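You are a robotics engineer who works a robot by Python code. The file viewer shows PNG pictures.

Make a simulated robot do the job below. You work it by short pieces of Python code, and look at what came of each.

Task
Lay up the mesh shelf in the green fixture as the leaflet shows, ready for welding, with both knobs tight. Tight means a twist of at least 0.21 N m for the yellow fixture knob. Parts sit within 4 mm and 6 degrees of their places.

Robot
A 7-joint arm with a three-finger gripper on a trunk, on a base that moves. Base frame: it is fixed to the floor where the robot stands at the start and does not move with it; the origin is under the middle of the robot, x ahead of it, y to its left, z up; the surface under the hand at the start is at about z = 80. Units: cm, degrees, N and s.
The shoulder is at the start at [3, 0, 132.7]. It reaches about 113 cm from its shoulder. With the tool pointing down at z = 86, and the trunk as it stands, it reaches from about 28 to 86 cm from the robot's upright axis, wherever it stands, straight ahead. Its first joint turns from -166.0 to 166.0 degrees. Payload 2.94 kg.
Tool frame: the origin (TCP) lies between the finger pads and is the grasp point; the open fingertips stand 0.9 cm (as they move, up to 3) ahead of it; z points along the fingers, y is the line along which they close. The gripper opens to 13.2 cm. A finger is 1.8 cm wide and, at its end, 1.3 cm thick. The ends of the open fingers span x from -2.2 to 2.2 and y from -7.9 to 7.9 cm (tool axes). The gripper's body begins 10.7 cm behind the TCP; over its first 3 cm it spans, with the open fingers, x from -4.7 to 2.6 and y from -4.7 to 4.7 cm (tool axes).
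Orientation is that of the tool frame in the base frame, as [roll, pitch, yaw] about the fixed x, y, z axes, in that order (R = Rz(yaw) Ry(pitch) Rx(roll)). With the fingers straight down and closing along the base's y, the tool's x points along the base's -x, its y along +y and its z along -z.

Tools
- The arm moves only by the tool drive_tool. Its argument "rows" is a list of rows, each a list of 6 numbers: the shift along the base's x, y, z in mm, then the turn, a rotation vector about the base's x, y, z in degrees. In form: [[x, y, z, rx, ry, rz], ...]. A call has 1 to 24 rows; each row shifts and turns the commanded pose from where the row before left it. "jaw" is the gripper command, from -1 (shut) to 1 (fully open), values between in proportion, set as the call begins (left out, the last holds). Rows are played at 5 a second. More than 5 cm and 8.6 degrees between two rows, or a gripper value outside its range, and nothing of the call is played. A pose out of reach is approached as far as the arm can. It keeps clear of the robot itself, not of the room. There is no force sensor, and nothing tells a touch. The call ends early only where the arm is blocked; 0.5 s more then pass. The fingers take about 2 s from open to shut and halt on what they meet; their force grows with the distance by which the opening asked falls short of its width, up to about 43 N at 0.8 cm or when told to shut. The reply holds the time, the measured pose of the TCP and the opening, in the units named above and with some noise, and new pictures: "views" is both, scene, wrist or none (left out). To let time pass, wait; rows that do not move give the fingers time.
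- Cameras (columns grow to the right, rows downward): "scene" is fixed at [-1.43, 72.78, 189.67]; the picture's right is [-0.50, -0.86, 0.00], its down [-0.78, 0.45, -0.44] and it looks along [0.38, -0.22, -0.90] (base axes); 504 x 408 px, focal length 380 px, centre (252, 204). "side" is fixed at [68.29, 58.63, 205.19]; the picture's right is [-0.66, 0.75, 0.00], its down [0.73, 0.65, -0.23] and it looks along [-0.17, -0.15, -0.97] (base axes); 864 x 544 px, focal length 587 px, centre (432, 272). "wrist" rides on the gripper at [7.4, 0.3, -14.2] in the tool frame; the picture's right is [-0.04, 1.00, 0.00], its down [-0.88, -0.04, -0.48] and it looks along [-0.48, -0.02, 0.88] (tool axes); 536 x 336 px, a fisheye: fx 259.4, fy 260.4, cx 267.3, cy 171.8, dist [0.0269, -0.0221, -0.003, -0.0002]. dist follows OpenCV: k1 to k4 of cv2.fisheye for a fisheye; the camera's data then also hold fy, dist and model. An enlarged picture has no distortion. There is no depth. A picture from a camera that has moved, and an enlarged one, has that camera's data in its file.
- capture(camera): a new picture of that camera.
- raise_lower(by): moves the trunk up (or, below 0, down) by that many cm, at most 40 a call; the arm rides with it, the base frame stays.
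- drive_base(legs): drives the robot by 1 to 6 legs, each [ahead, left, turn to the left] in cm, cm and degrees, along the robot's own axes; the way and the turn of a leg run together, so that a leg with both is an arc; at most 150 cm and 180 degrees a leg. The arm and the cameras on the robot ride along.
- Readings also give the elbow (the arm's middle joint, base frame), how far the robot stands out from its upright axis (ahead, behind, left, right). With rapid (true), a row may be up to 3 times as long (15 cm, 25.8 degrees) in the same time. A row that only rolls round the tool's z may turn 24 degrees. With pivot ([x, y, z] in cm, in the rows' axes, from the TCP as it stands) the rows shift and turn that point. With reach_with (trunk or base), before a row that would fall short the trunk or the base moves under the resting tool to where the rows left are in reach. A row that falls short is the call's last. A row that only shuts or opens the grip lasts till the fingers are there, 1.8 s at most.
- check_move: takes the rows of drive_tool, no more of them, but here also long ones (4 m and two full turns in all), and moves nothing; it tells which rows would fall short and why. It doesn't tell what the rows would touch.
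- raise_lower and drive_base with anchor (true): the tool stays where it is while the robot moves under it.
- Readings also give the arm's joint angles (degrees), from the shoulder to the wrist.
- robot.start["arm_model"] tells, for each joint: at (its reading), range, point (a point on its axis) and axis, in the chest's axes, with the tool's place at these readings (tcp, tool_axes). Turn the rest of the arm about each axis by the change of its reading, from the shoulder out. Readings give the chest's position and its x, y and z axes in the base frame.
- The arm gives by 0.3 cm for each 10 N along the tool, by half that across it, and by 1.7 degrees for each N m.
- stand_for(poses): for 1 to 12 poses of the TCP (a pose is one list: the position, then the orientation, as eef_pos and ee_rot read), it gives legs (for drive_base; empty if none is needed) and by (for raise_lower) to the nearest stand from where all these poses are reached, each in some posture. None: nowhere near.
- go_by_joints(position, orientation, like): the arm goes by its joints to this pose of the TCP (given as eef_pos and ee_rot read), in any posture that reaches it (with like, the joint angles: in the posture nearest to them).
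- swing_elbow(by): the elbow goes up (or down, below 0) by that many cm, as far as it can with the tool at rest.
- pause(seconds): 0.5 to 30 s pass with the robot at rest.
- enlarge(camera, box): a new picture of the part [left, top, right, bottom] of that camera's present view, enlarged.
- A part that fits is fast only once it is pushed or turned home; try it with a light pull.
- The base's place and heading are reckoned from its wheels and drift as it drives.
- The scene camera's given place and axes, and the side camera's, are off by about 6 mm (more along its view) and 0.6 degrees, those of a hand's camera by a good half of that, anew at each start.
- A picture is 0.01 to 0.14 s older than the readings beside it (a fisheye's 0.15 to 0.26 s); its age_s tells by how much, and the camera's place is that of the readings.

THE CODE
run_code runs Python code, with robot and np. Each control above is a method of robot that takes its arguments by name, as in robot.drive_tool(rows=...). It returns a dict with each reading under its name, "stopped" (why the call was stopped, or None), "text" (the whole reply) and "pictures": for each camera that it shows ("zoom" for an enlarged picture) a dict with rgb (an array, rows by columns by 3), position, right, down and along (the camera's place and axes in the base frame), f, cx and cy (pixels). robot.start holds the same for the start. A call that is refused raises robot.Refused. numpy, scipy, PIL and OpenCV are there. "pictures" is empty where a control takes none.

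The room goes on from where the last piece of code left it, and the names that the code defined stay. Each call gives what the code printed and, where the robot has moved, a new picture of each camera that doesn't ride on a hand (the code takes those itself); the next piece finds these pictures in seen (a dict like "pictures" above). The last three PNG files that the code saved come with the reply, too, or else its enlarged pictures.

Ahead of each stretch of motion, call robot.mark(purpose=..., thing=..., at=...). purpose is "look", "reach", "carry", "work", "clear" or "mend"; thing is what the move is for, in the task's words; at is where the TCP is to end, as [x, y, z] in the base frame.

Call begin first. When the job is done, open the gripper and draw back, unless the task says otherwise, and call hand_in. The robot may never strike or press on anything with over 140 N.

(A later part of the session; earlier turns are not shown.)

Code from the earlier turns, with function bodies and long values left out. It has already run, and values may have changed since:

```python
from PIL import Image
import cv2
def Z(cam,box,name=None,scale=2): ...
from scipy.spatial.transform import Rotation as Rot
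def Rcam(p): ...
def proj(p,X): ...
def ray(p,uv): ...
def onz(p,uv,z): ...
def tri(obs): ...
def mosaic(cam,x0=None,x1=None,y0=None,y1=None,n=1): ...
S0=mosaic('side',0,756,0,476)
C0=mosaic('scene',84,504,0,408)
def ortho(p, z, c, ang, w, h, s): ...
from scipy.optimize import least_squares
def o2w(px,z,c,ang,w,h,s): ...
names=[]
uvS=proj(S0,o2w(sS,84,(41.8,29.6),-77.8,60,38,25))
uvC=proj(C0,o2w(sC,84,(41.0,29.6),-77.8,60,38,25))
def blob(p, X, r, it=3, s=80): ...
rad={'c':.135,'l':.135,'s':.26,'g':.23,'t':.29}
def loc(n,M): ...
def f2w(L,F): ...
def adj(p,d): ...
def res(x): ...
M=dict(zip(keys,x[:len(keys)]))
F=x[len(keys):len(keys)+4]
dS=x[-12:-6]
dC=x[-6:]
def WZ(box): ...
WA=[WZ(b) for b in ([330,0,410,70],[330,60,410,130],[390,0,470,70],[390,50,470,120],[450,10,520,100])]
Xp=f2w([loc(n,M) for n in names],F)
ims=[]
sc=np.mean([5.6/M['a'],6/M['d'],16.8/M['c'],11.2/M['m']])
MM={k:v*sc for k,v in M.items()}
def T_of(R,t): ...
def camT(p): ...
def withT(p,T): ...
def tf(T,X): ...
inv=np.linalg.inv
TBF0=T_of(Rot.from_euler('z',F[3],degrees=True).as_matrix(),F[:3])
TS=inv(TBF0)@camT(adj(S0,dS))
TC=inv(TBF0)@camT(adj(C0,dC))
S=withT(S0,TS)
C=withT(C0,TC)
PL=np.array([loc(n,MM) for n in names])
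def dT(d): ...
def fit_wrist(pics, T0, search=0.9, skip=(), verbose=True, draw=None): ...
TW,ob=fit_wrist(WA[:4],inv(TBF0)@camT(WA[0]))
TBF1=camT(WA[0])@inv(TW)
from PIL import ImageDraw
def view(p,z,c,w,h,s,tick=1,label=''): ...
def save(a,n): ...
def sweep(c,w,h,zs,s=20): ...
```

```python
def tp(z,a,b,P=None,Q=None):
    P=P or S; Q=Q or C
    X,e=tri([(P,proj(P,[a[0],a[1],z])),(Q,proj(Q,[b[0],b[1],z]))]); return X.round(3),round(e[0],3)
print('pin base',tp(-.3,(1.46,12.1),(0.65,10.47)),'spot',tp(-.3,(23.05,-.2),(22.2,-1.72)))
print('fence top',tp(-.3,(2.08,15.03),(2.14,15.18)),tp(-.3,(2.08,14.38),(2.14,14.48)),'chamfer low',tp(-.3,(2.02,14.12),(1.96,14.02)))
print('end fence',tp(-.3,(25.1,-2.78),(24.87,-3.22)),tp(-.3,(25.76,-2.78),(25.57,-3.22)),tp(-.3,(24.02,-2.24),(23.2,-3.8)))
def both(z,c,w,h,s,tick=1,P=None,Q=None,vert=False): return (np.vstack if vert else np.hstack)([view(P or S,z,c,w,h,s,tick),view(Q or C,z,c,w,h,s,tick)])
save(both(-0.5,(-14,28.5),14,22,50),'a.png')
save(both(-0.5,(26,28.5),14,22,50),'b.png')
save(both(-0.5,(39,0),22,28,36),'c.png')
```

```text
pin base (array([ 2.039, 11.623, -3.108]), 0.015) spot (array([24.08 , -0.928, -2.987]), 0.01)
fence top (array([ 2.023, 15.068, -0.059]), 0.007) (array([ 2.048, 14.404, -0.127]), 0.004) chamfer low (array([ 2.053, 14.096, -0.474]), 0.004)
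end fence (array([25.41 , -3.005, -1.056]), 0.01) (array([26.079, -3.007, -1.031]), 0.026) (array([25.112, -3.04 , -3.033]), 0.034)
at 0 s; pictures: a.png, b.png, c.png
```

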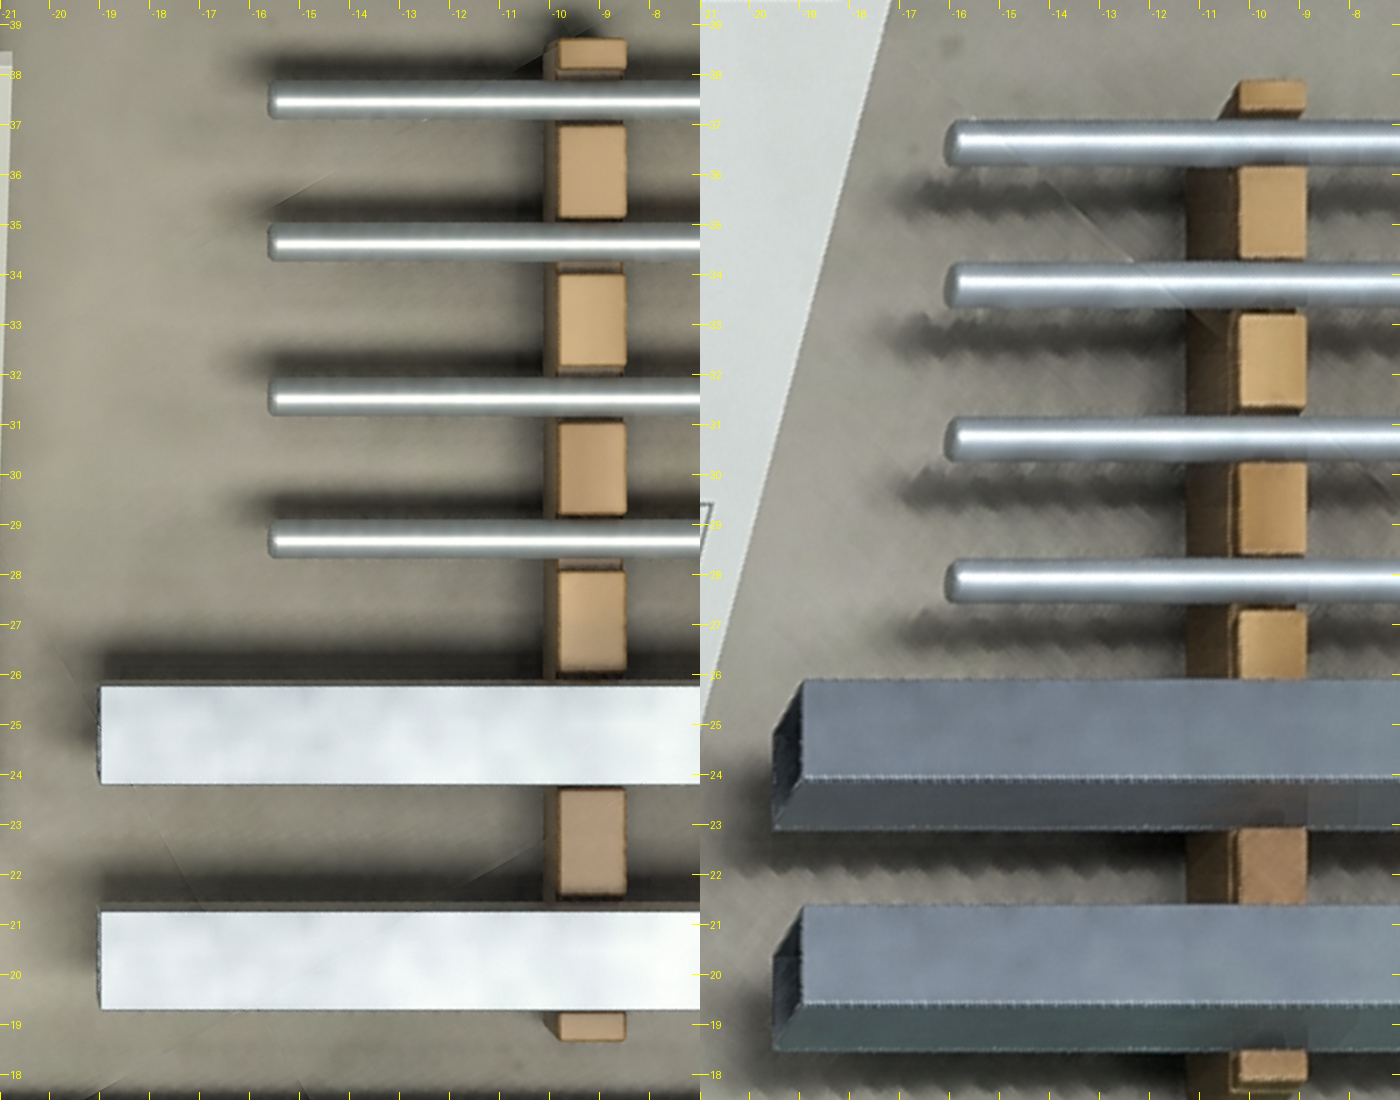

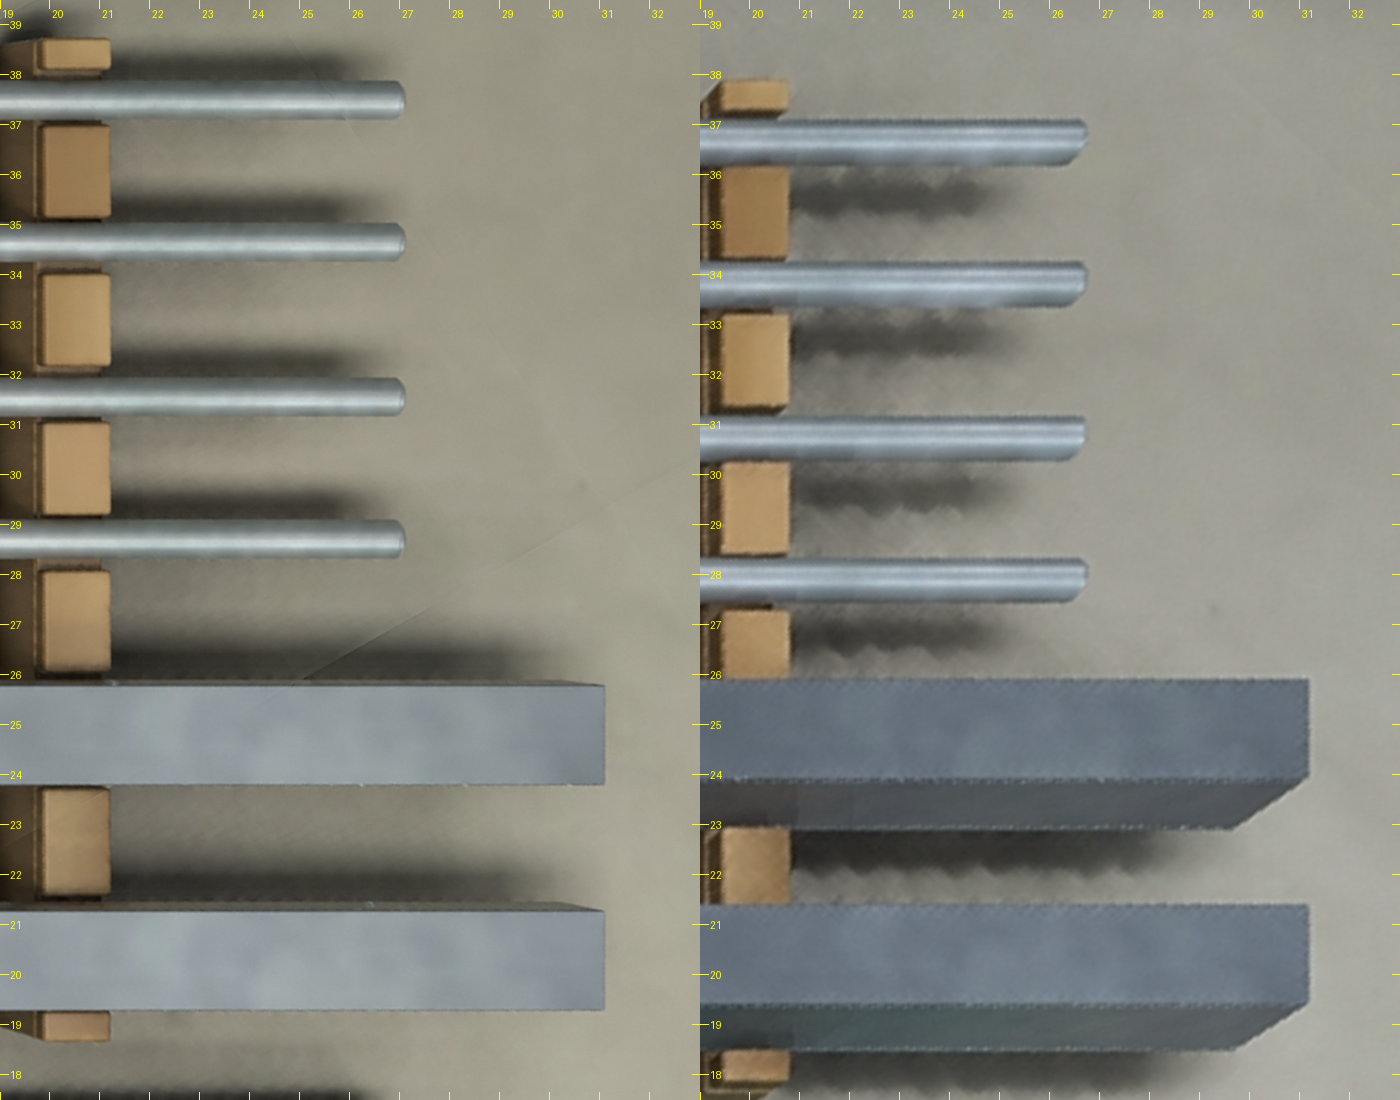

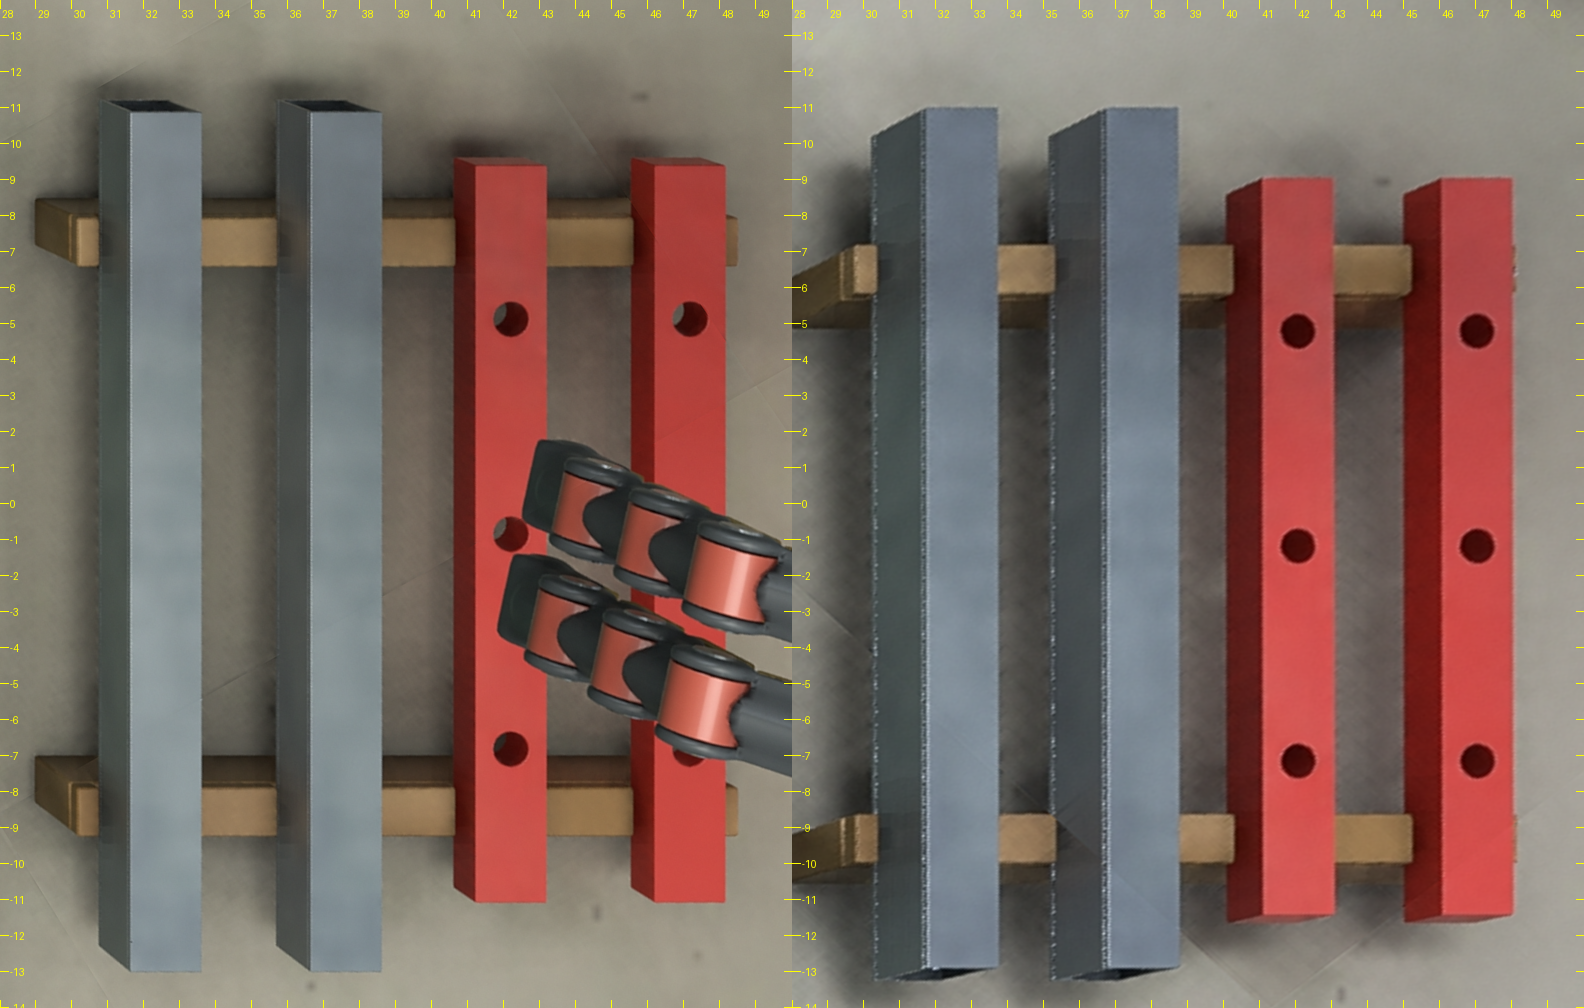

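```python
def tpx(z,c,w,h,s,a,b,P=None,Q=None):
    A=o2w(a,z,c,0,w,h,s); B=o2w((b[0]-int(w*s),b[1]),z,c,0,w,h,s); return tp(z,A,B,P,Q)
g=lambda a,b:tpx(-.5,(-14,28.5),14,22,50,a,b)
print('longbar L',g((101,686),(803,680)),g((101,784),(803,777)),g((101,911),(803,905)),g((101,1009),(803,1002)))
print('longrod L',[g((268,a),(950,b)) for a,b in((100,143),(242,285),(397,439),(538,581))])
print('rack',g((560,39),(1239,80)))
g=lambda a,b:tpx(-.5,(26,28.5),14,22,50,a,b)
print('longbar R',g((604.5,686),(1309,680)),g((604.5,784),(1309,777)),g((604.5,911),(1309,905)),g((604.5,1009),(1309,1002)))
print('longrod R',[g((401,a),(1079,b)) for a,b in((100,143),(242,285),(397,439),(538,581))])
print('table',g((582,487),(1214,609)))
g=lambda a,b:tpx(-.5,(39,0),22,28,36,a,b)
print('short',g((131,112),(926,107)),g((201.5,112),(997,107)),g((131,971),(927,966)),g((201.5,971),(998,966)))
print('short2',g((310,112),(1107,107)),g((381,112),(1178,107)),g((310,971),(1108,966)),g((381,971),(1179,966)))
print('short bottom',g((99,100),(871,137)))
print('red',g((475,165),(1262,178)),g((546,165),(1333,178)),g((475,902),(1263,914)),g((546,902),(1334,914)),'bottom',g((454,157),(1226,197)))
print('holes',g((511,319),(1297,331)),g((511,534),(1297.5,546)),g((511,749),(1298,761)),g((690,319),(1477,331)))
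print('table',g((640,97),(1383,182)),g((597,913),(1341,994)))
save(both(-2,(-43.5,-1),26,32,31),'a.png')
save(np.vstack([both(-2,(54.5,32),7,6,100),both(-2,(52.5,18.2),7,6,100)]),'b.png')
pa=WZ([110,120,200,270]); pb=WZ([350,110,470,280])
save(cv2.resize(np.hstack([pa['rgb'],pb['rgb']]),None,fx=1.5,fy=1.5),'c.png')
```

```text
longbar L (array([-18.983,  25.783,  -0.312]), 0.007) (array([-18.987,  23.83 ,  -0.284]), 0.011) (array([-18.983,  21.29 ,  -0.311]), 0.007) (array([-18.988,  19.338,  -0.283]), 0.012)
longrod L [(array([-15.532,  37.541,  -1.883]), 0.016), (array([-15.531,  34.669,  -1.889]), 0.017), (array([-15.535,  31.535,  -1.868]), 0.014), (array([-15.528,  28.68 ,  -1.903]), 0.019)]
rack (array([-9.658, 38.787, -1.855]), 0.016)
longbar R (array([31.016, 25.777, -0.292]), 0.009) (array([30.999, 23.825, -0.264]), 0.004) (array([31.015, 21.285, -0.29 ]), 0.009) (array([30.998, 19.334, -0.262]), 0.004)
longrod R [(array([27.614, 37.544, -1.892]), 0.011), (array([27.617, 34.671, -1.898]), 0.012), (array([27.605, 31.537, -1.877]), 0.008), (array([27.625, 28.681, -1.912]), 0.014)]
table (array([32.481, 29.66 , -4.647]), 0.001)
short (array([31.547, 10.916, -0.263]), 0.001) (array([33.504, 10.915, -0.256]), 0.006) (array([ 31.543, -12.893,  -0.235]), 0.01) (array([ 33.498, -12.893,  -0.227]), 0.015)
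short2 (array([36.517, 10.91 , -0.235]), 0.022) (array([38.485, 10.91 , -0.236]), 0.021) (array([ 36.507, -12.893,  -0.201]), 0.029) (array([ 38.474, -12.893,  -0.202]), 0.029)
short bottom (array([31.554, 10.895, -2.252]), 0.015)
red (array([41.544,  9.277, -1.078]), 0.029) (array([43.526,  9.277, -1.078]), 0.03) (array([ 41.526, -11.283,  -1.034]), 0.035) (array([ 43.507, -11.283,  -1.034]), 0.035) bottom (array([41.645,  9.252, -2.367]), 0.042)
holes (array([42.521,  4.992, -1.056]), 0.013) (array([42.525, -1.01 , -1.053]), 0.019) (array([42.528, -7.012, -1.049]), 0.025) (array([47.518,  4.99 , -1.041]), 0.025)
table (array([48.156, 10.56 , -4.623]), 0.028) (array([ 46.911, -12.874,  -4.595]), 0.035)
at 0 s; pictures: a.png, b.png, c.png
```

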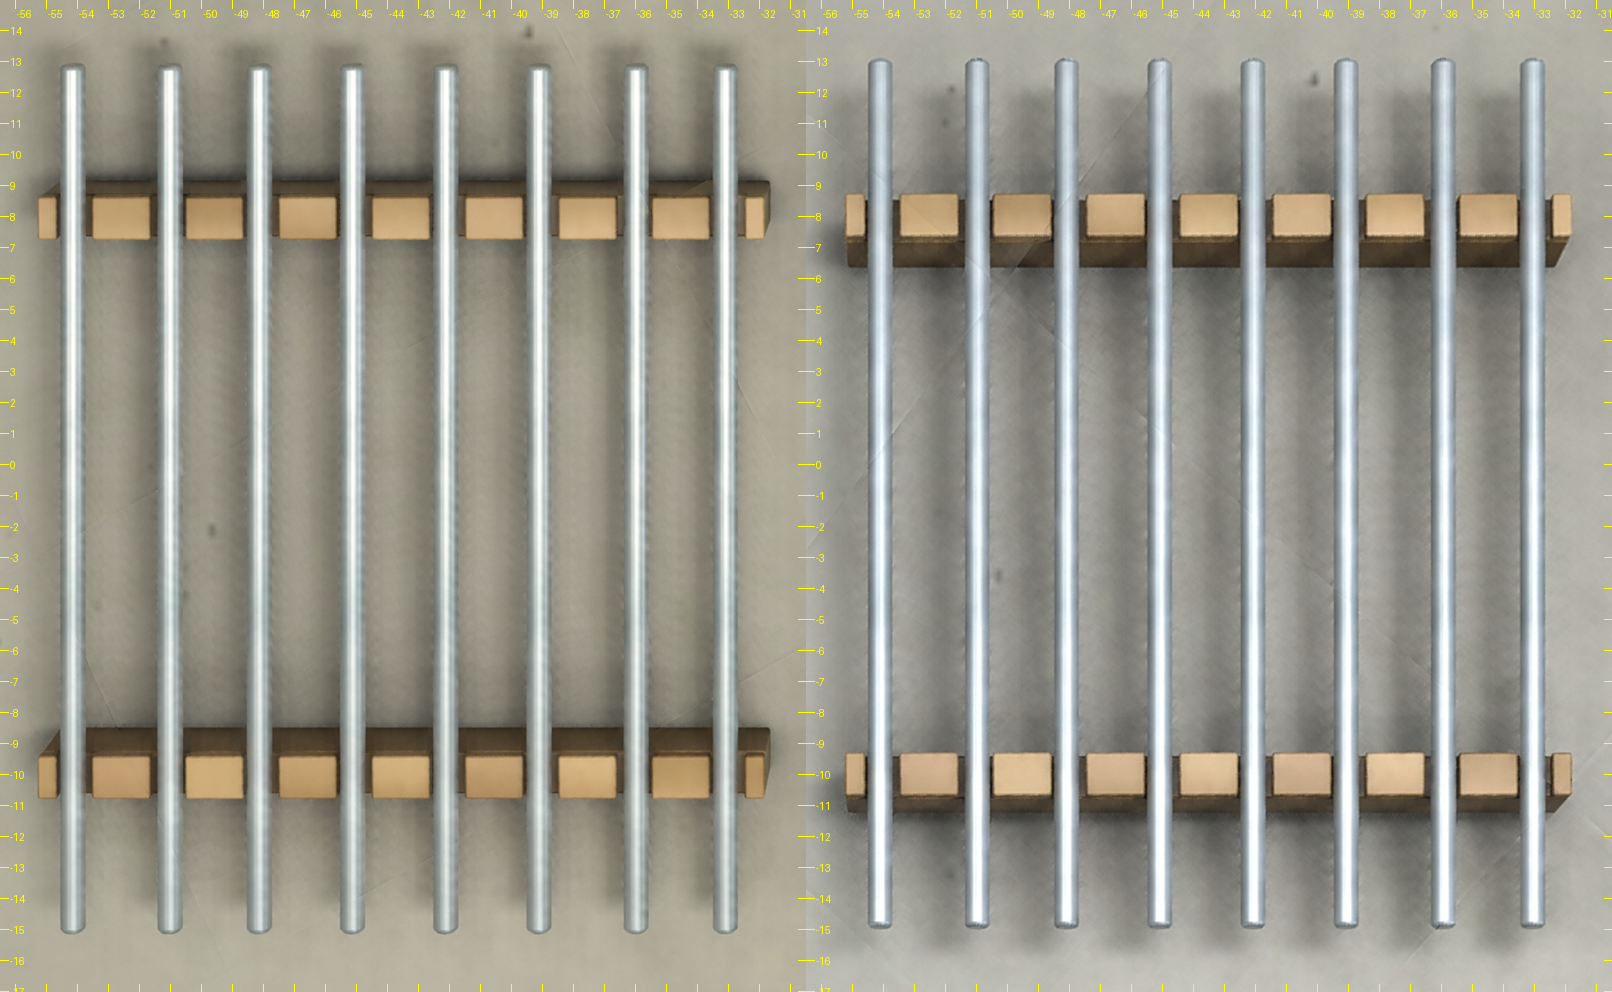

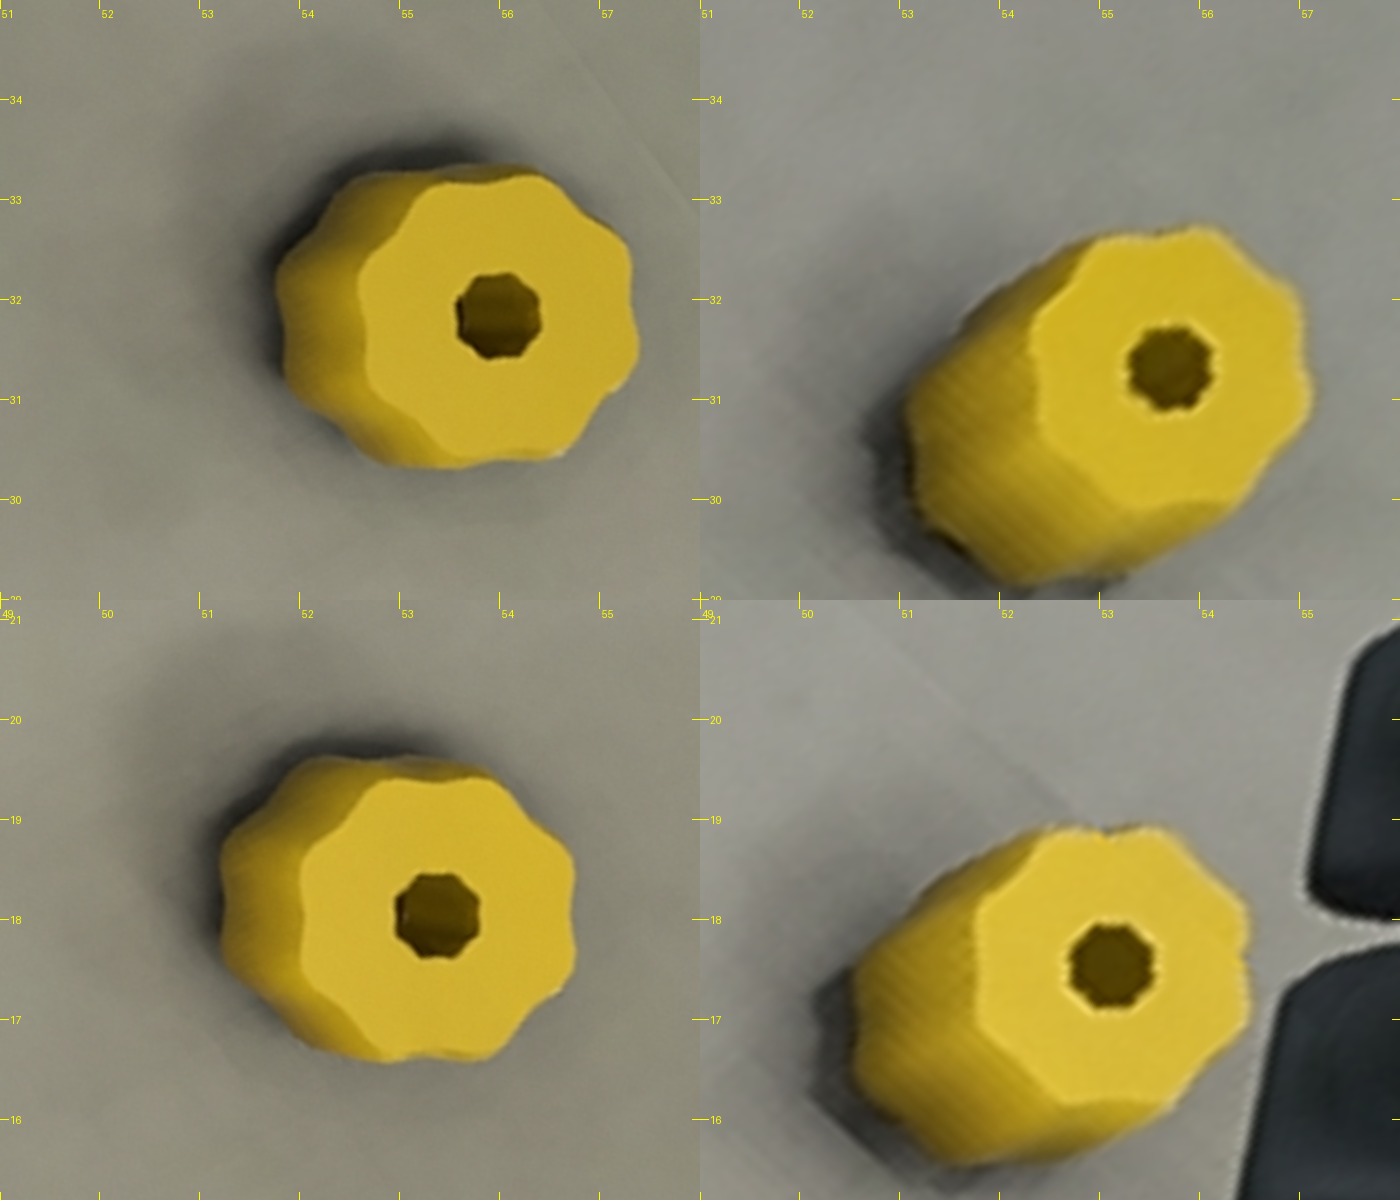

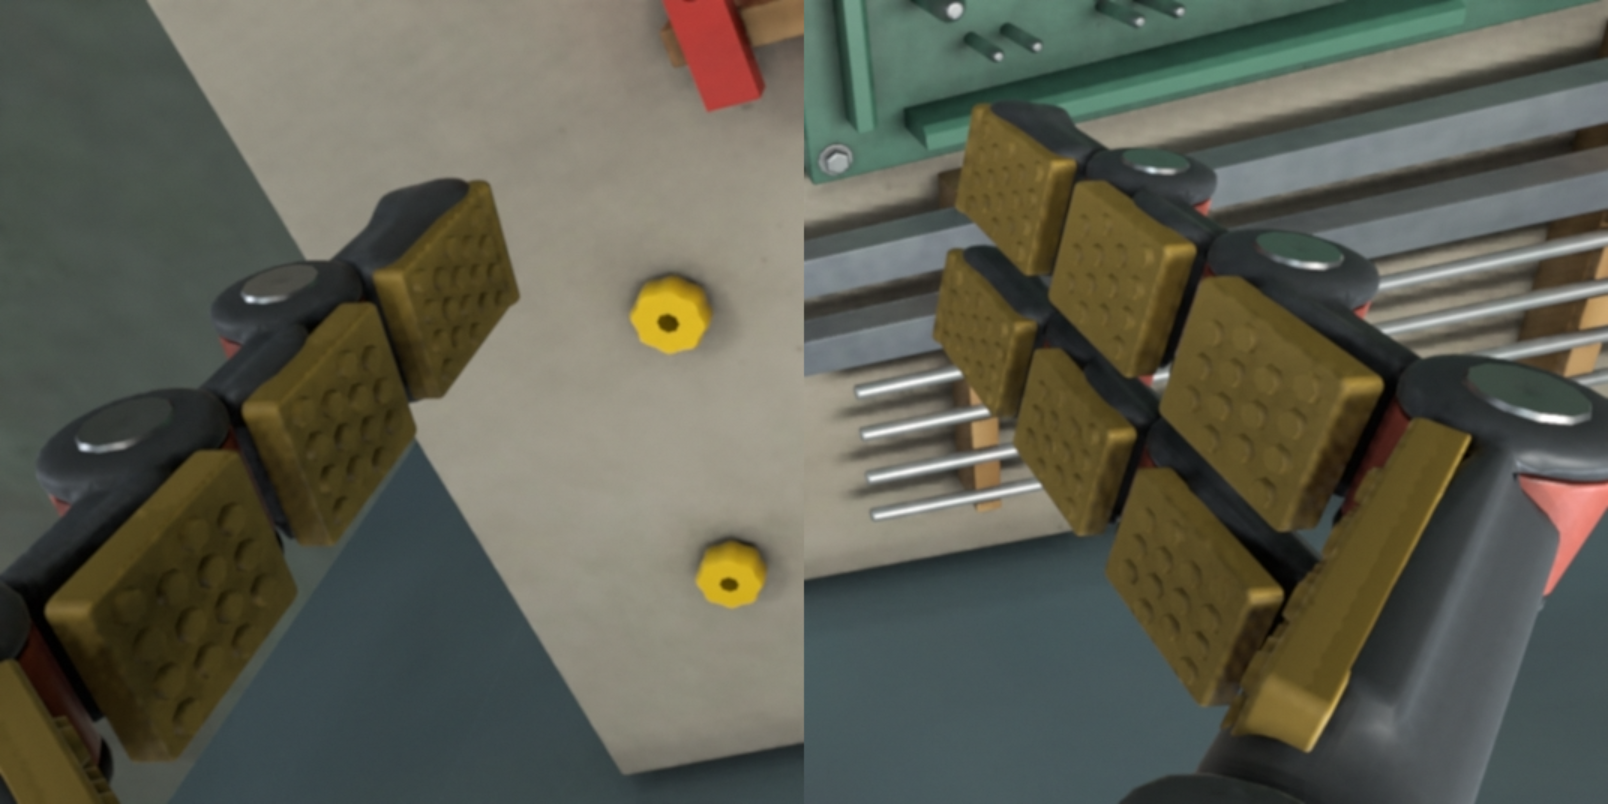

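```python
g=lambda a,b:tpx(-2,(-43.5,-1),26,32,31,a,b)
xs=[(72.5,880),(169.5,977),(259.5,1066.5),(352.5,1159.5),(445.5,1252.5),(539,1346),(636,1443),(725.5,1532.5)]
for a,b in xs: print(g((a,65),(b,60)),g((a,932),(b,927)))
print('knobs',tpx(-2,(54.5,32),7,6,100,(499,316),(1170,369)),tpx(-2,(52.5,18.2),7,6,100,(437.5,315.5),(1112,366)))
print('knob bottoms',tpx(-2,(54.5,32),7,6,100,(276,292),(905,410)),tpx(-2,(54.5,32),7,6,100,(358,292),(1028,340)))
TBF=T_of(Rot.from_euler('z',-77.8,degrees=True).as_matrix(),[41.45,29.3,84.8])
def Rtool(psi):
    # tool pointing down in the fixture frame; psi=0: tool y along -u (camera toward robot); psi=90: tool y along -v, camera at +u
    R0=np.array([[0,-1,0],[-1,0,0],[0,0,-1]],float).T
    return Rot.from_euler('z',psi,degrees=True).as_matrix()@R0
def poseB(u,v,z,psi):
    T=TBF@T_of(Rtool(psi),[u,v,z]); return list(T[:3,3].round(2))+list(Rot.from_matrix(T[:3,:3]).as_euler('xyz',degrees=True).round(2))
def Tof(r): return T_of(Rot.from_euler('xyz',r['ee_rot'],degrees=True).as_matrix(),r['eef_pos'])
def rowto(T0,T1): return [float(x) for x in np.r_[(T1[:3,3]-T0[:3,3])*10,np.degrees(Rot.from_matrix(T1[:3,:3]@T0[:3,:3].T).as_rotvec())]]
Tst=Tof(robot.start)
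print(poseB(0,0,0,0),poseB(0,0,0,90))
for nm,a in dict(lr=(6,37.5,0.6,90),lrh=(6,37.5,6,90),cr=(-54.1,-1,0.6,0),crh=(-54.1,-1,6,0),kn=(56.3,31.8,-1.2,0),knh=(56.3,31.8,6,0),near=(0,-13,3,90)).items():
    r=robot.check_move(rows=[rowto(Tst,TBF@T_of(Rtool(a[3]),a[:3]))]); print(nm,poseB(*a),r['text'])
P=[[float(x) for x in poseB(*a)] for a in [(6,37.5,0.6,90),(-54.1,-1,0.6,0),(56.3,31.8,-1.2,0),(0,-13,3,90)]]
print(robot.stand_for(poses=P)['text'])
```

```text
(array([-54.085,  12.932,  -1.735]), 0.008) (array([-54.083, -14.969,  -1.721]), 0.009)
(array([-50.963,  12.932,  -1.735]), 0.008) (array([-50.962, -14.97 ,  -1.722]), 0.01)
(array([-48.076,  12.933,  -1.746]), 0.016) (array([-48.075, -14.971,  -1.734]), 0.018)
(array([-45.083,  12.933,  -1.747]), 0.016) (array([-45.082, -14.971,  -1.735]), 0.018)
(array([-42.089,  12.934,  -1.747]), 0.017) (array([-42.089, -14.971,  -1.736]), 0.019)
(array([-39.08 ,  12.934,  -1.748]), 0.017) (array([-39.079, -14.971,  -1.737]), 0.019)
(array([-35.957,  12.934,  -1.749]), 0.018) (array([-35.957, -14.971,  -1.738]), 0.019)
(array([-33.077,  12.934,  -1.75 ]), 0.018) (array([-33.077, -14.971,  -1.739]), 0.02)
knobs (array([56.566, 31.826, -2.871]), 0.011) (array([53.922, 17.932, -2.839]), 0.02)
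knob bottoms (array([55.003, 32.071, -3.986]), 0.002) (array([55.087, 32.075, -2.803]), 0.005)
[np.float64(41.45), np.float64(29.3), np.float64(84.8), np.float64(-180.0), np.float64(0.0), np.float64(-167.8)] [np.float64(41.45), np.float64(29.3), np.float64(84.8), np.float64(180.0), np.float64(0.0), np.float64(-77.8)]
lr [np.float64(79.37), np.float64(31.36), np.float64(85.4), np.float64(180.0), np.float64(0.0), np.float64(-77.8)] every row is in reach
lrh [np.float64(79.37), np.float64(31.36), np.float64(90.8), np.float64(180.0), np.float64(0.0), np.float64(-77.8)] every row is in reach
cr [np.float64(29.04), np.float64(81.97), np.float64(85.4), np.float64(-180.0), np.float64(0.0), np.float64(-167.8)] would fall short: row 1 (row 1: the arm is stretched; short by 2.0 cm and 0.0 degrees; the last pose is in reach with the trunk moved by -10.0 cm; with reach_with the robot looks for a place from which the rows are in reach)
crh [np.float64(29.04), np.float64(81.97), np.float64(90.8), np.float64(-180.0), np.float64(0.0), np.float64(-167.8)] would fall short: row 1 (row 1: the arm is stretched; short by 0.7 cm and 0.0 degrees; the last pose is in reach with the trunk moved by -5.0 cm; with reach_with the robot looks for a place from which the rows are in reach)
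kn [np.float64(84.43), np.float64(-19.01), np.float64(83.6), np.float64(-180.0), np.float64(0.0), np.float64(-167.8)] every row is in reach
knh [np.float64(84.43), np.float64(-19.01), np.float64(90.8), np.float64(-180.0), np.float64(0.0), np.float64(-167.8)] every row is in reach
near [np.float64(28.74), np.float64(26.55), np.float64(87.8), np.float64(180.0), np.float64(0.0), np.float64(-77.8)] every row is in reach
legs: [[7.5, 7.5, 0.0]]
by: 0.0
at 0 s; pictures: scene, side
```

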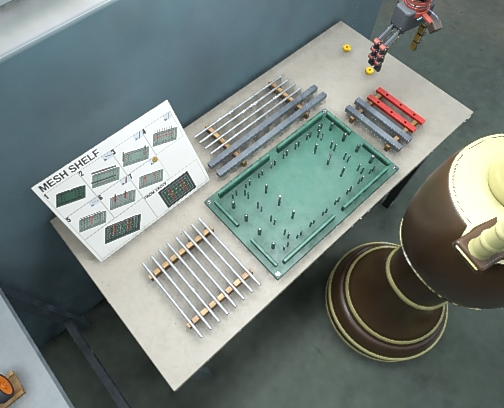

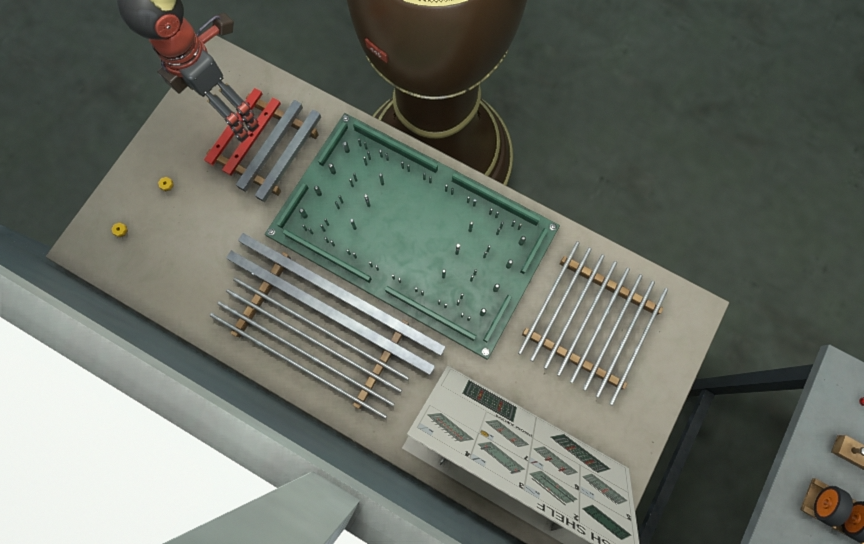

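```python
ims=[]
for p,box,k in((S,(2400,0,4500,1700),.45),(C,(1300,700,2520,2300),.5)):
    im=p['rgb'].copy()
    for z,r,col in [(5,27,(255,0,0)),(60,12,(0,255,255)),(70,15,(0,0,255)),(80,19,(255,0,255)),(90,22,(0,255,0)),(100,23,(255,255,255)),(110,22,(255,128,0))]:
        a=np.linspace(0,2*np.pi,200); X=tf(inv(TBF),np.c_[r*np.cos(a),r*np.sin(a),a*0+z])
        cv2.polylines(im,[proj(p,X).astype(np.int32)],True,col,3)
    ims.append(cv2.resize(im[box[1]:box[3],box[0]:box[2]],None,fx=k,fy=k,interpolation=cv2.INTER_AREA))
save(ims[0],'a.png');save(ims[1],'b.png')
pw=WZ([200,0,400,60]); save(pw['rgb'],'c.png')
print(tf(inv(TBF),[0,0,0]))
```

```text
[ 19.879 -46.706 -84.8  ]
at 0 s; pictures: a.png, b.png, c.png
```

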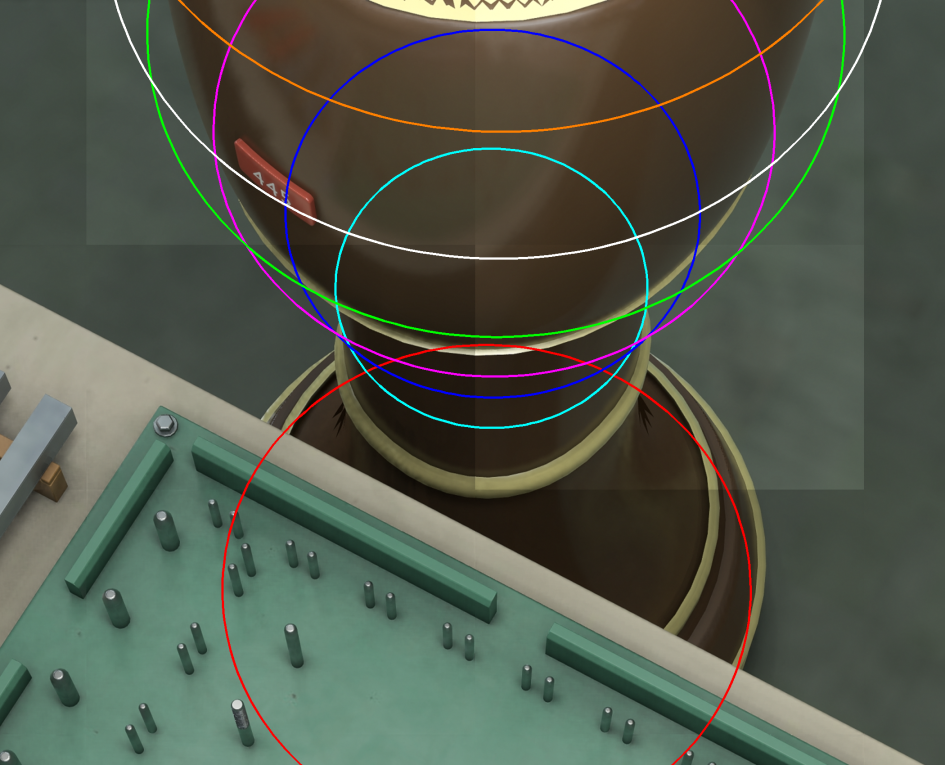

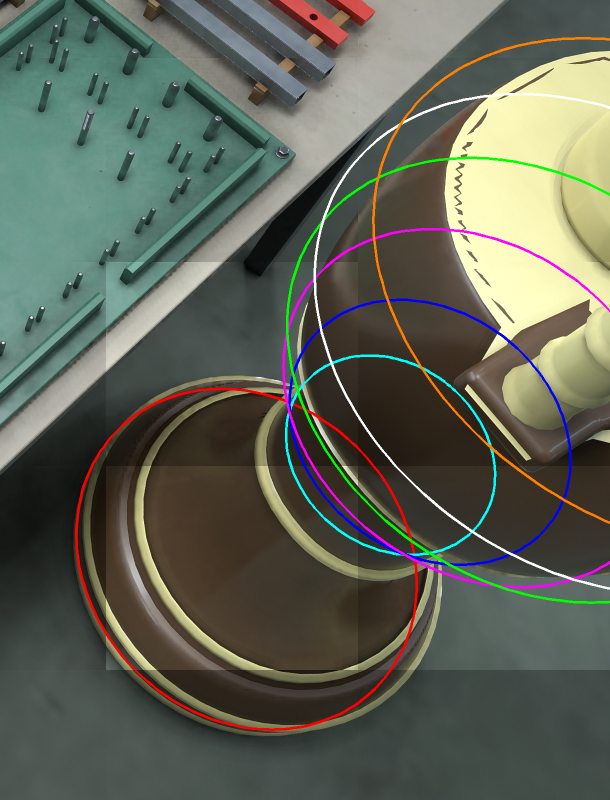

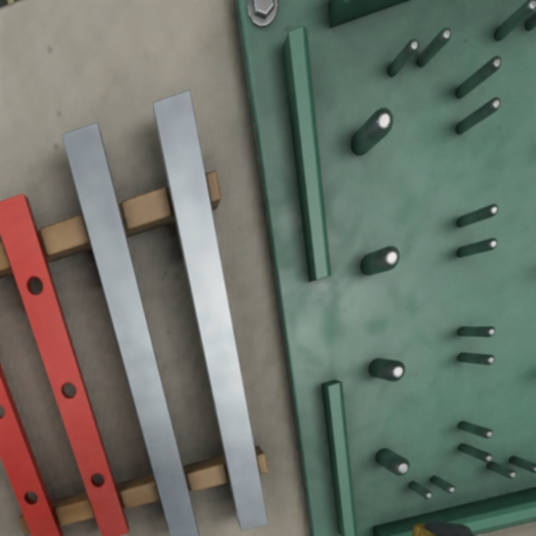

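```python
for dz in (12,15):
  for nm,a in dict(lr=(6,37.5,0.6,90),lrh=(6,37.5,8,90),cr=(-54.1,-1,0.6,0),crh=(-54.1,-1,10,0),kn=(56.6,31.8,-1.2,0),knh=(56.6,31.8,10,0),near=(0,-13,3,90),nearh=(0,-13,12,90),n2=(24,0,12,0),n3=(11,0,12,-100)).items():
    r=robot.check_move(rows=[rowto(Tst,TBF@T_of(Rtool(a[3]),[a[0],a[1],a[2]+dz]))]); print(dz,nm,r['text'])
```

```text
12 lr every row is in reach
12 lrh every row is in reach
12 cr every row is in reach
12 crh every row is in reach
12 kn every row is in reach
12 knh every row is in reach
12 near every row is in reach
12 nearh every row is in reach
12 n2 every row is in reach
12 n3 every row is in reach
15 lr every row is in reach
15 lrh every row is in reach
15 cr every row is in reach
15 crh every row is in reach
15 kn every row is in reach
15 knh every row is in reach
15 near every row is in reach
15 nearh every row is in reach
15 n2 every row is in reach
15 n3 every row is in reach
at 0 s; pictures: scene, side
```

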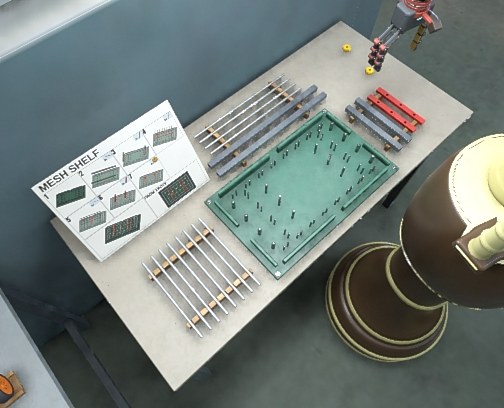

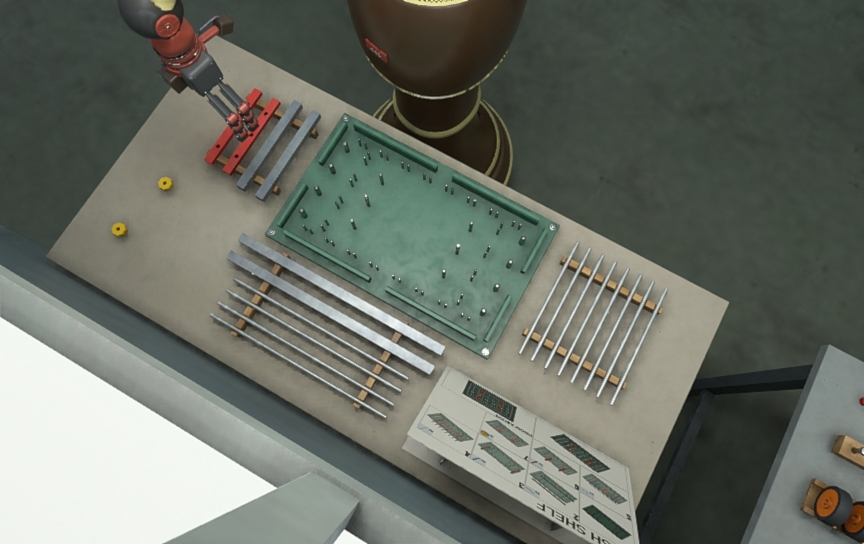

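```python
LOG=[]
def FT(u,v,z,psi): return T_of(Rtool(psi),[u,v,z])
def show(T,nm=''):
    R=T[:3,:3]; psi=np.degrees(np.arctan2(-R[1,1],-R[0,1])); 
    print(nm,'pos',T[:3,3].round(3),'psi %.2f'%psi,'lean(u,v) deg',np.degrees(R[:2,2]).round(2))
def mark(purpose,thing,T):
    robot.mark(purpose=purpose,thing=thing,at=[float(x) for x in (TBF@T)[:3,3].round(1)])
mark('reach','long bar',FT(6,20.31,1.3,90))
r=robot.raise_lower(by=-13); print(r['text']); last=r
WB=[WZ(b) for b in ([340,0,430,80],[340,60,430,130],[420,0,500,80],[420,60,500,130])]
TW2,ob2=fit_wrist(WB,inv(TBF1)@camT(WB[0]),search=.4)
TBF2=camT(WB[0])@inv(TW2); print(TBF2, Rot.from_matrix(TBF2[:3,:3]).as_euler('xyz',degrees=True))
save(np.vstack([np.hstack([p['rgb'] for p in WB[:2]]),np.hstack([p['rgb'] for p in WB[2:]])]),'a.png')
print(inv(Tof(robot.start))@camT(WA[0])); print(inv(Tof(r))@camT(WB[0]))
```

```text
time: 2.2
eef_pos: [53.56, -6.1, 95.82]
ee_rot: [-180.0, 0.0, -180.0]
finger_gap: 13.17
joint angles: [7.0, 15.5, 26.8, 104.0, 0.0, 33.5, -6.9]
elbow: [26.66, -3.11, 155.12]
trunk travel left (down, up): [-26.1, 27.9]
robot x, y, heading: [-0.21, 0.53, -0.1]
stands out: [59.3, 27.0, 29.4, 27.0]
chest position: [0.53, 0.12, 119.52]
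chest axes: [[1.0, 0.0, -0.0043], [0.0, 1.0, -0.0005], [0.0043, 0.0005, 1.0]]
pins 32 inl 24 med err 0.0176
[[ 0.212  0.977  0.012 41.39 ]
 [-0.977  0.212  0.005 29.332]
 [ 0.002 -0.013  1.    85.02 ]
 [ 0.     0.     0.     1.   ]] [ -0.735  -0.136 -77.758]
[[ -0.043  -0.879  -0.475   7.36 ]
 [  0.999  -0.037  -0.022   0.555]
 [  0.002  -0.476   0.88  -14.239]
 [  0.      0.      0.      1.   ]]
[[ -0.043  -0.88   -0.473   7.28 ]
 [  0.999  -0.038  -0.022   0.36 ]
 [  0.001  -0.474   0.881 -14.13 ]
 [  0.      0.      0.      1.   ]]
at 2 s; pictures: scene, side, a.png
```

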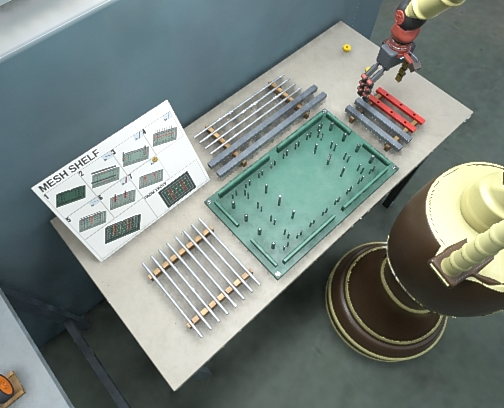

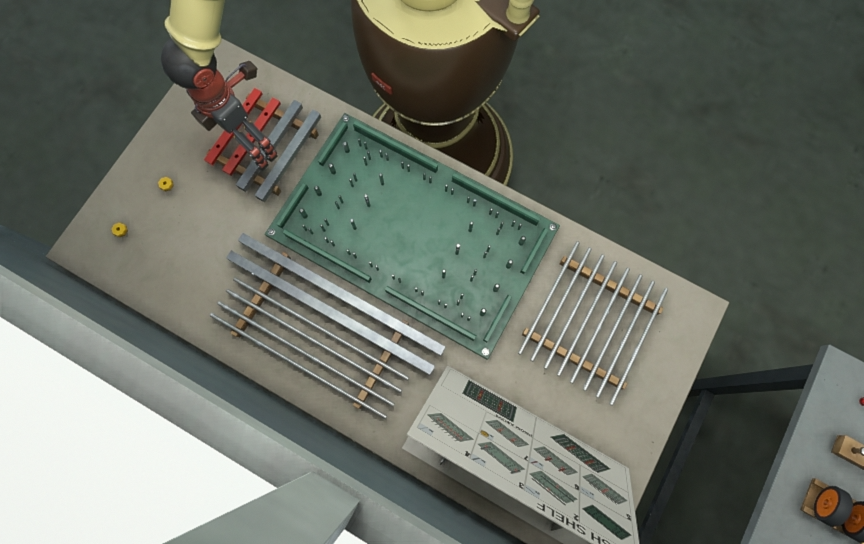

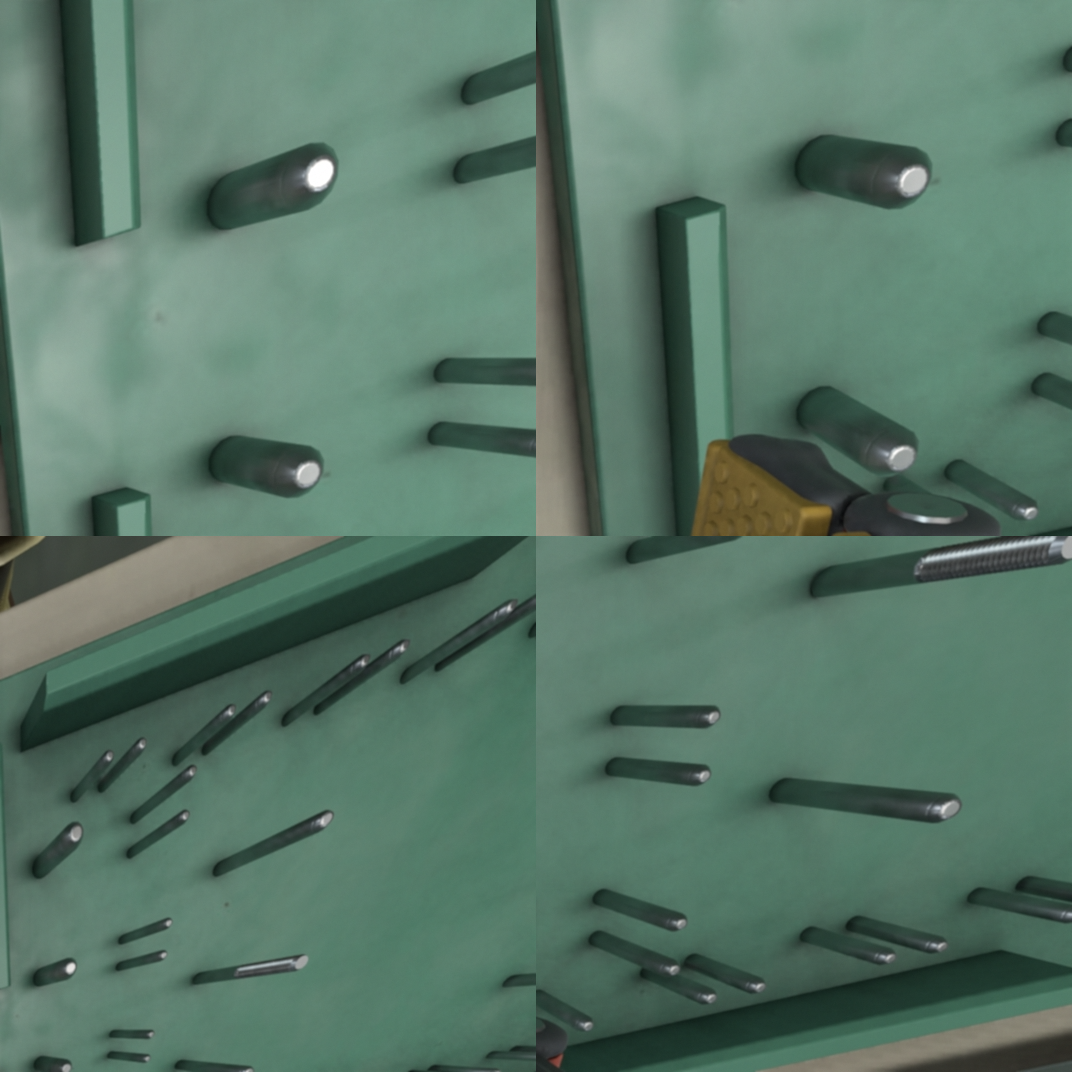

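```python
Es=[inv(Tof(robot.start))@camT(WA[0]),inv(Tof(r))@camT(WB[0])]
def meanT(Ts):
    return T_of(Rot.from_matrix([T[:3,:3] for T in Ts]).mean().as_matrix(),np.mean([T[:3,3] for T in Ts],0))
E=meanT(Es); E[:3,3]=[7.37,.35,-14.19]
TBF=T_of(Rot.from_euler('z',-77.8,degrees=True).as_matrix(),[41.35,29.3,84.85])
Tcmd=camT(WB[0])@inv(E)
CAL=[(camT(WA[0]),TW,1.0),(camT(WB[0]),TW2,0.3)]
def plan(T0,vias,vmax=4.0,acc=1.2,rmax=8.2,rc=3.0,vend=None):
    # T0, vias: 4x4 poses (base frame). Rounded corners, eased speed. Returns list of poses
    Ts=[T0]+list(vias); n=len(Ts)
    P=np.array([T[:3,3] for T in Ts]); Rs=[Rot.from_matrix(T[:3,:3]) for T in Ts]
    rv=[(Rs[i+1]*Rs[i].inv()).as_rotvec() for i in range(n-1)]
    L=np.array([max(np.linalg.norm(P[i+1]-P[i]),1e-6) for i in range(n-1)])
    rcs=rc if np.ndim(rc) else [rc]*(n-2)
    Wt=[]
    def wv(i,f): w=np.zeros(n-1); w[:i]=1; w[i]=f; return w
    f0=0
    for i in range(n-1):
        if i<n-2:
            fa=min(rcs[i]/L[i],(1-f0) ,1.0 if i==0 else .5); fb=min(rcs[i]/L[i+1],.5 if i<n-3 else 1.0)
        else: fa=0
        for f in np.linspace(f0,1-fa,60): Wt.append(wv(i,f))
        if i<n-2:
            a,b,c=wv(i,1-fa),wv(i,1),wv(i+1,fb)
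            for t in np.linspace(0,1,40): Wt.append((1-t)**2*a+2*t*(1-t)*b+t*t*c)
            f0=fb
    Wt=np.array(Wt); dP=np.diff(P,axis=0); rv=np.array(rv)
    dW=np.diff(Wt,axis=0)
    ds=np.maximum(np.linalg.norm(dW@dP,axis=1),np.degrees(np.linalg.norm(dW@rv,axis=1))*vmax/rmax)+1e-9
    s=np.r_[0,np.cumsum(ds)]; St=s[-1]
    ae=acc if vend is None else vend
    for N in range(1,200):
        v=np.array([min(vmax,acc*(k+.7),ae*(N-k-.3)) for k in range(N)])
        if v.sum()>=St: break
    sk=np.cumsum(v)/v.sum()*St; out=[]
    for x in sk:
        w=np.array([np.interp(x,s,Wt[:,j]) for j in range(n-1)]); R=Rs[0]
        for j in range(n-1): R=Rot.from_rotvec(rv[j]*w[j])*R
        out.append(T_of(R.as_matrix(),P[0]+w@dP))
    return out
def jaw_of(gap): return float(np.clip(gap/13.17*2-1,-1,1))
def play(poses,gap=None,hold=0,pre=0):
    global Tcmd,last
    poses=[Tcmd]*pre+list(poses); poses=poses+[poses[-1] if poses else Tcmd]*hold
    for k in range(0,len(poses),24):
        ch=poses[k:k+24]; rows=[rowto(a,b) for a,b in zip([Tcmd]+ch[:-1],ch)]
        kw={} if (gap is None or k) else dict(jaw=jaw_of(gap))
        r=robot.drive_tool(rows=rows,**kw); last=r; LOG.append(r['text'])
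        if r['stopped']: print('STOPPED',r['text']); raise RuntimeError('stopped')
        Tcmd=ch[-1].copy()
    return r
def go(vias,gap=None,hold=0,pre=0,**kw):
    ps=plan(Tcmd,[TBF@v for v in vias],**kw); r=play(ps,gap,hold,pre)
    print('rows',len(ps),'t',r['time'],'gap',r['finger_gap'],'J',r['joint angles']); return r
def hand():
    p=robot.capture(camera='wrist')['pictures']['wrist']; K=camT(p)
    Es.append(inv(Tof(last))@K); return K,p
r=go([FT(10,18.5,10,85),FT(6,20.31,5.5,90)],gap=3.3,rc=6)
print(r['text'])
K,p=hand(); show(inv(TBF)@K@inv(E),'hand'); show(inv(TBF)@Tcmd,'cmd')
save(cv2.resize(p['rgb'],None,fx=2.5,fy=2.5,interpolation=cv2.INTER_CUBIC),'a.png')
```

```text
rows 16 t 6.6 gap 3.28 J [-24.9, 35.8, 22.3, 80.5, 0.1, 41.1, -77.2]
time: 6.6
eef_pos: [62.3, 27.62, 90.52]
ee_rot: [180.0, 0.0, -78.0]
finger_gap: 3.28
joint angles: [-24.9, 35.8, 22.3, 80.5, 0.1, 41.1, -77.2]
elbow: [34.26, 14.27, 146.33]
joints allow a turn about the tool's z of: [250.0, -90.0]
trunk travel left (down, up): [-26.1, 27.9]
robot x, y, heading: [-0.21, 0.53, -0.1]
stands out: [68.7, 27.0, 33.6, 27.0]
chest position: [0.58, 0.31, 119.62]
chest axes: [[1.0, 0.0, -0.0053], [0.0, 1.0, -0.0032], [0.0053, 0.0032, 1.0]]
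hand pos [ 5.952 20.227  5.681] psi 89.84 lean(u,v) deg [-0.16 -0.08]
cmd pos [ 6.   20.31  5.5 ] psi 90.00 lean(u,v) deg [ 0. -0.]
at 7 s; pictures: scene, side, a.png
```

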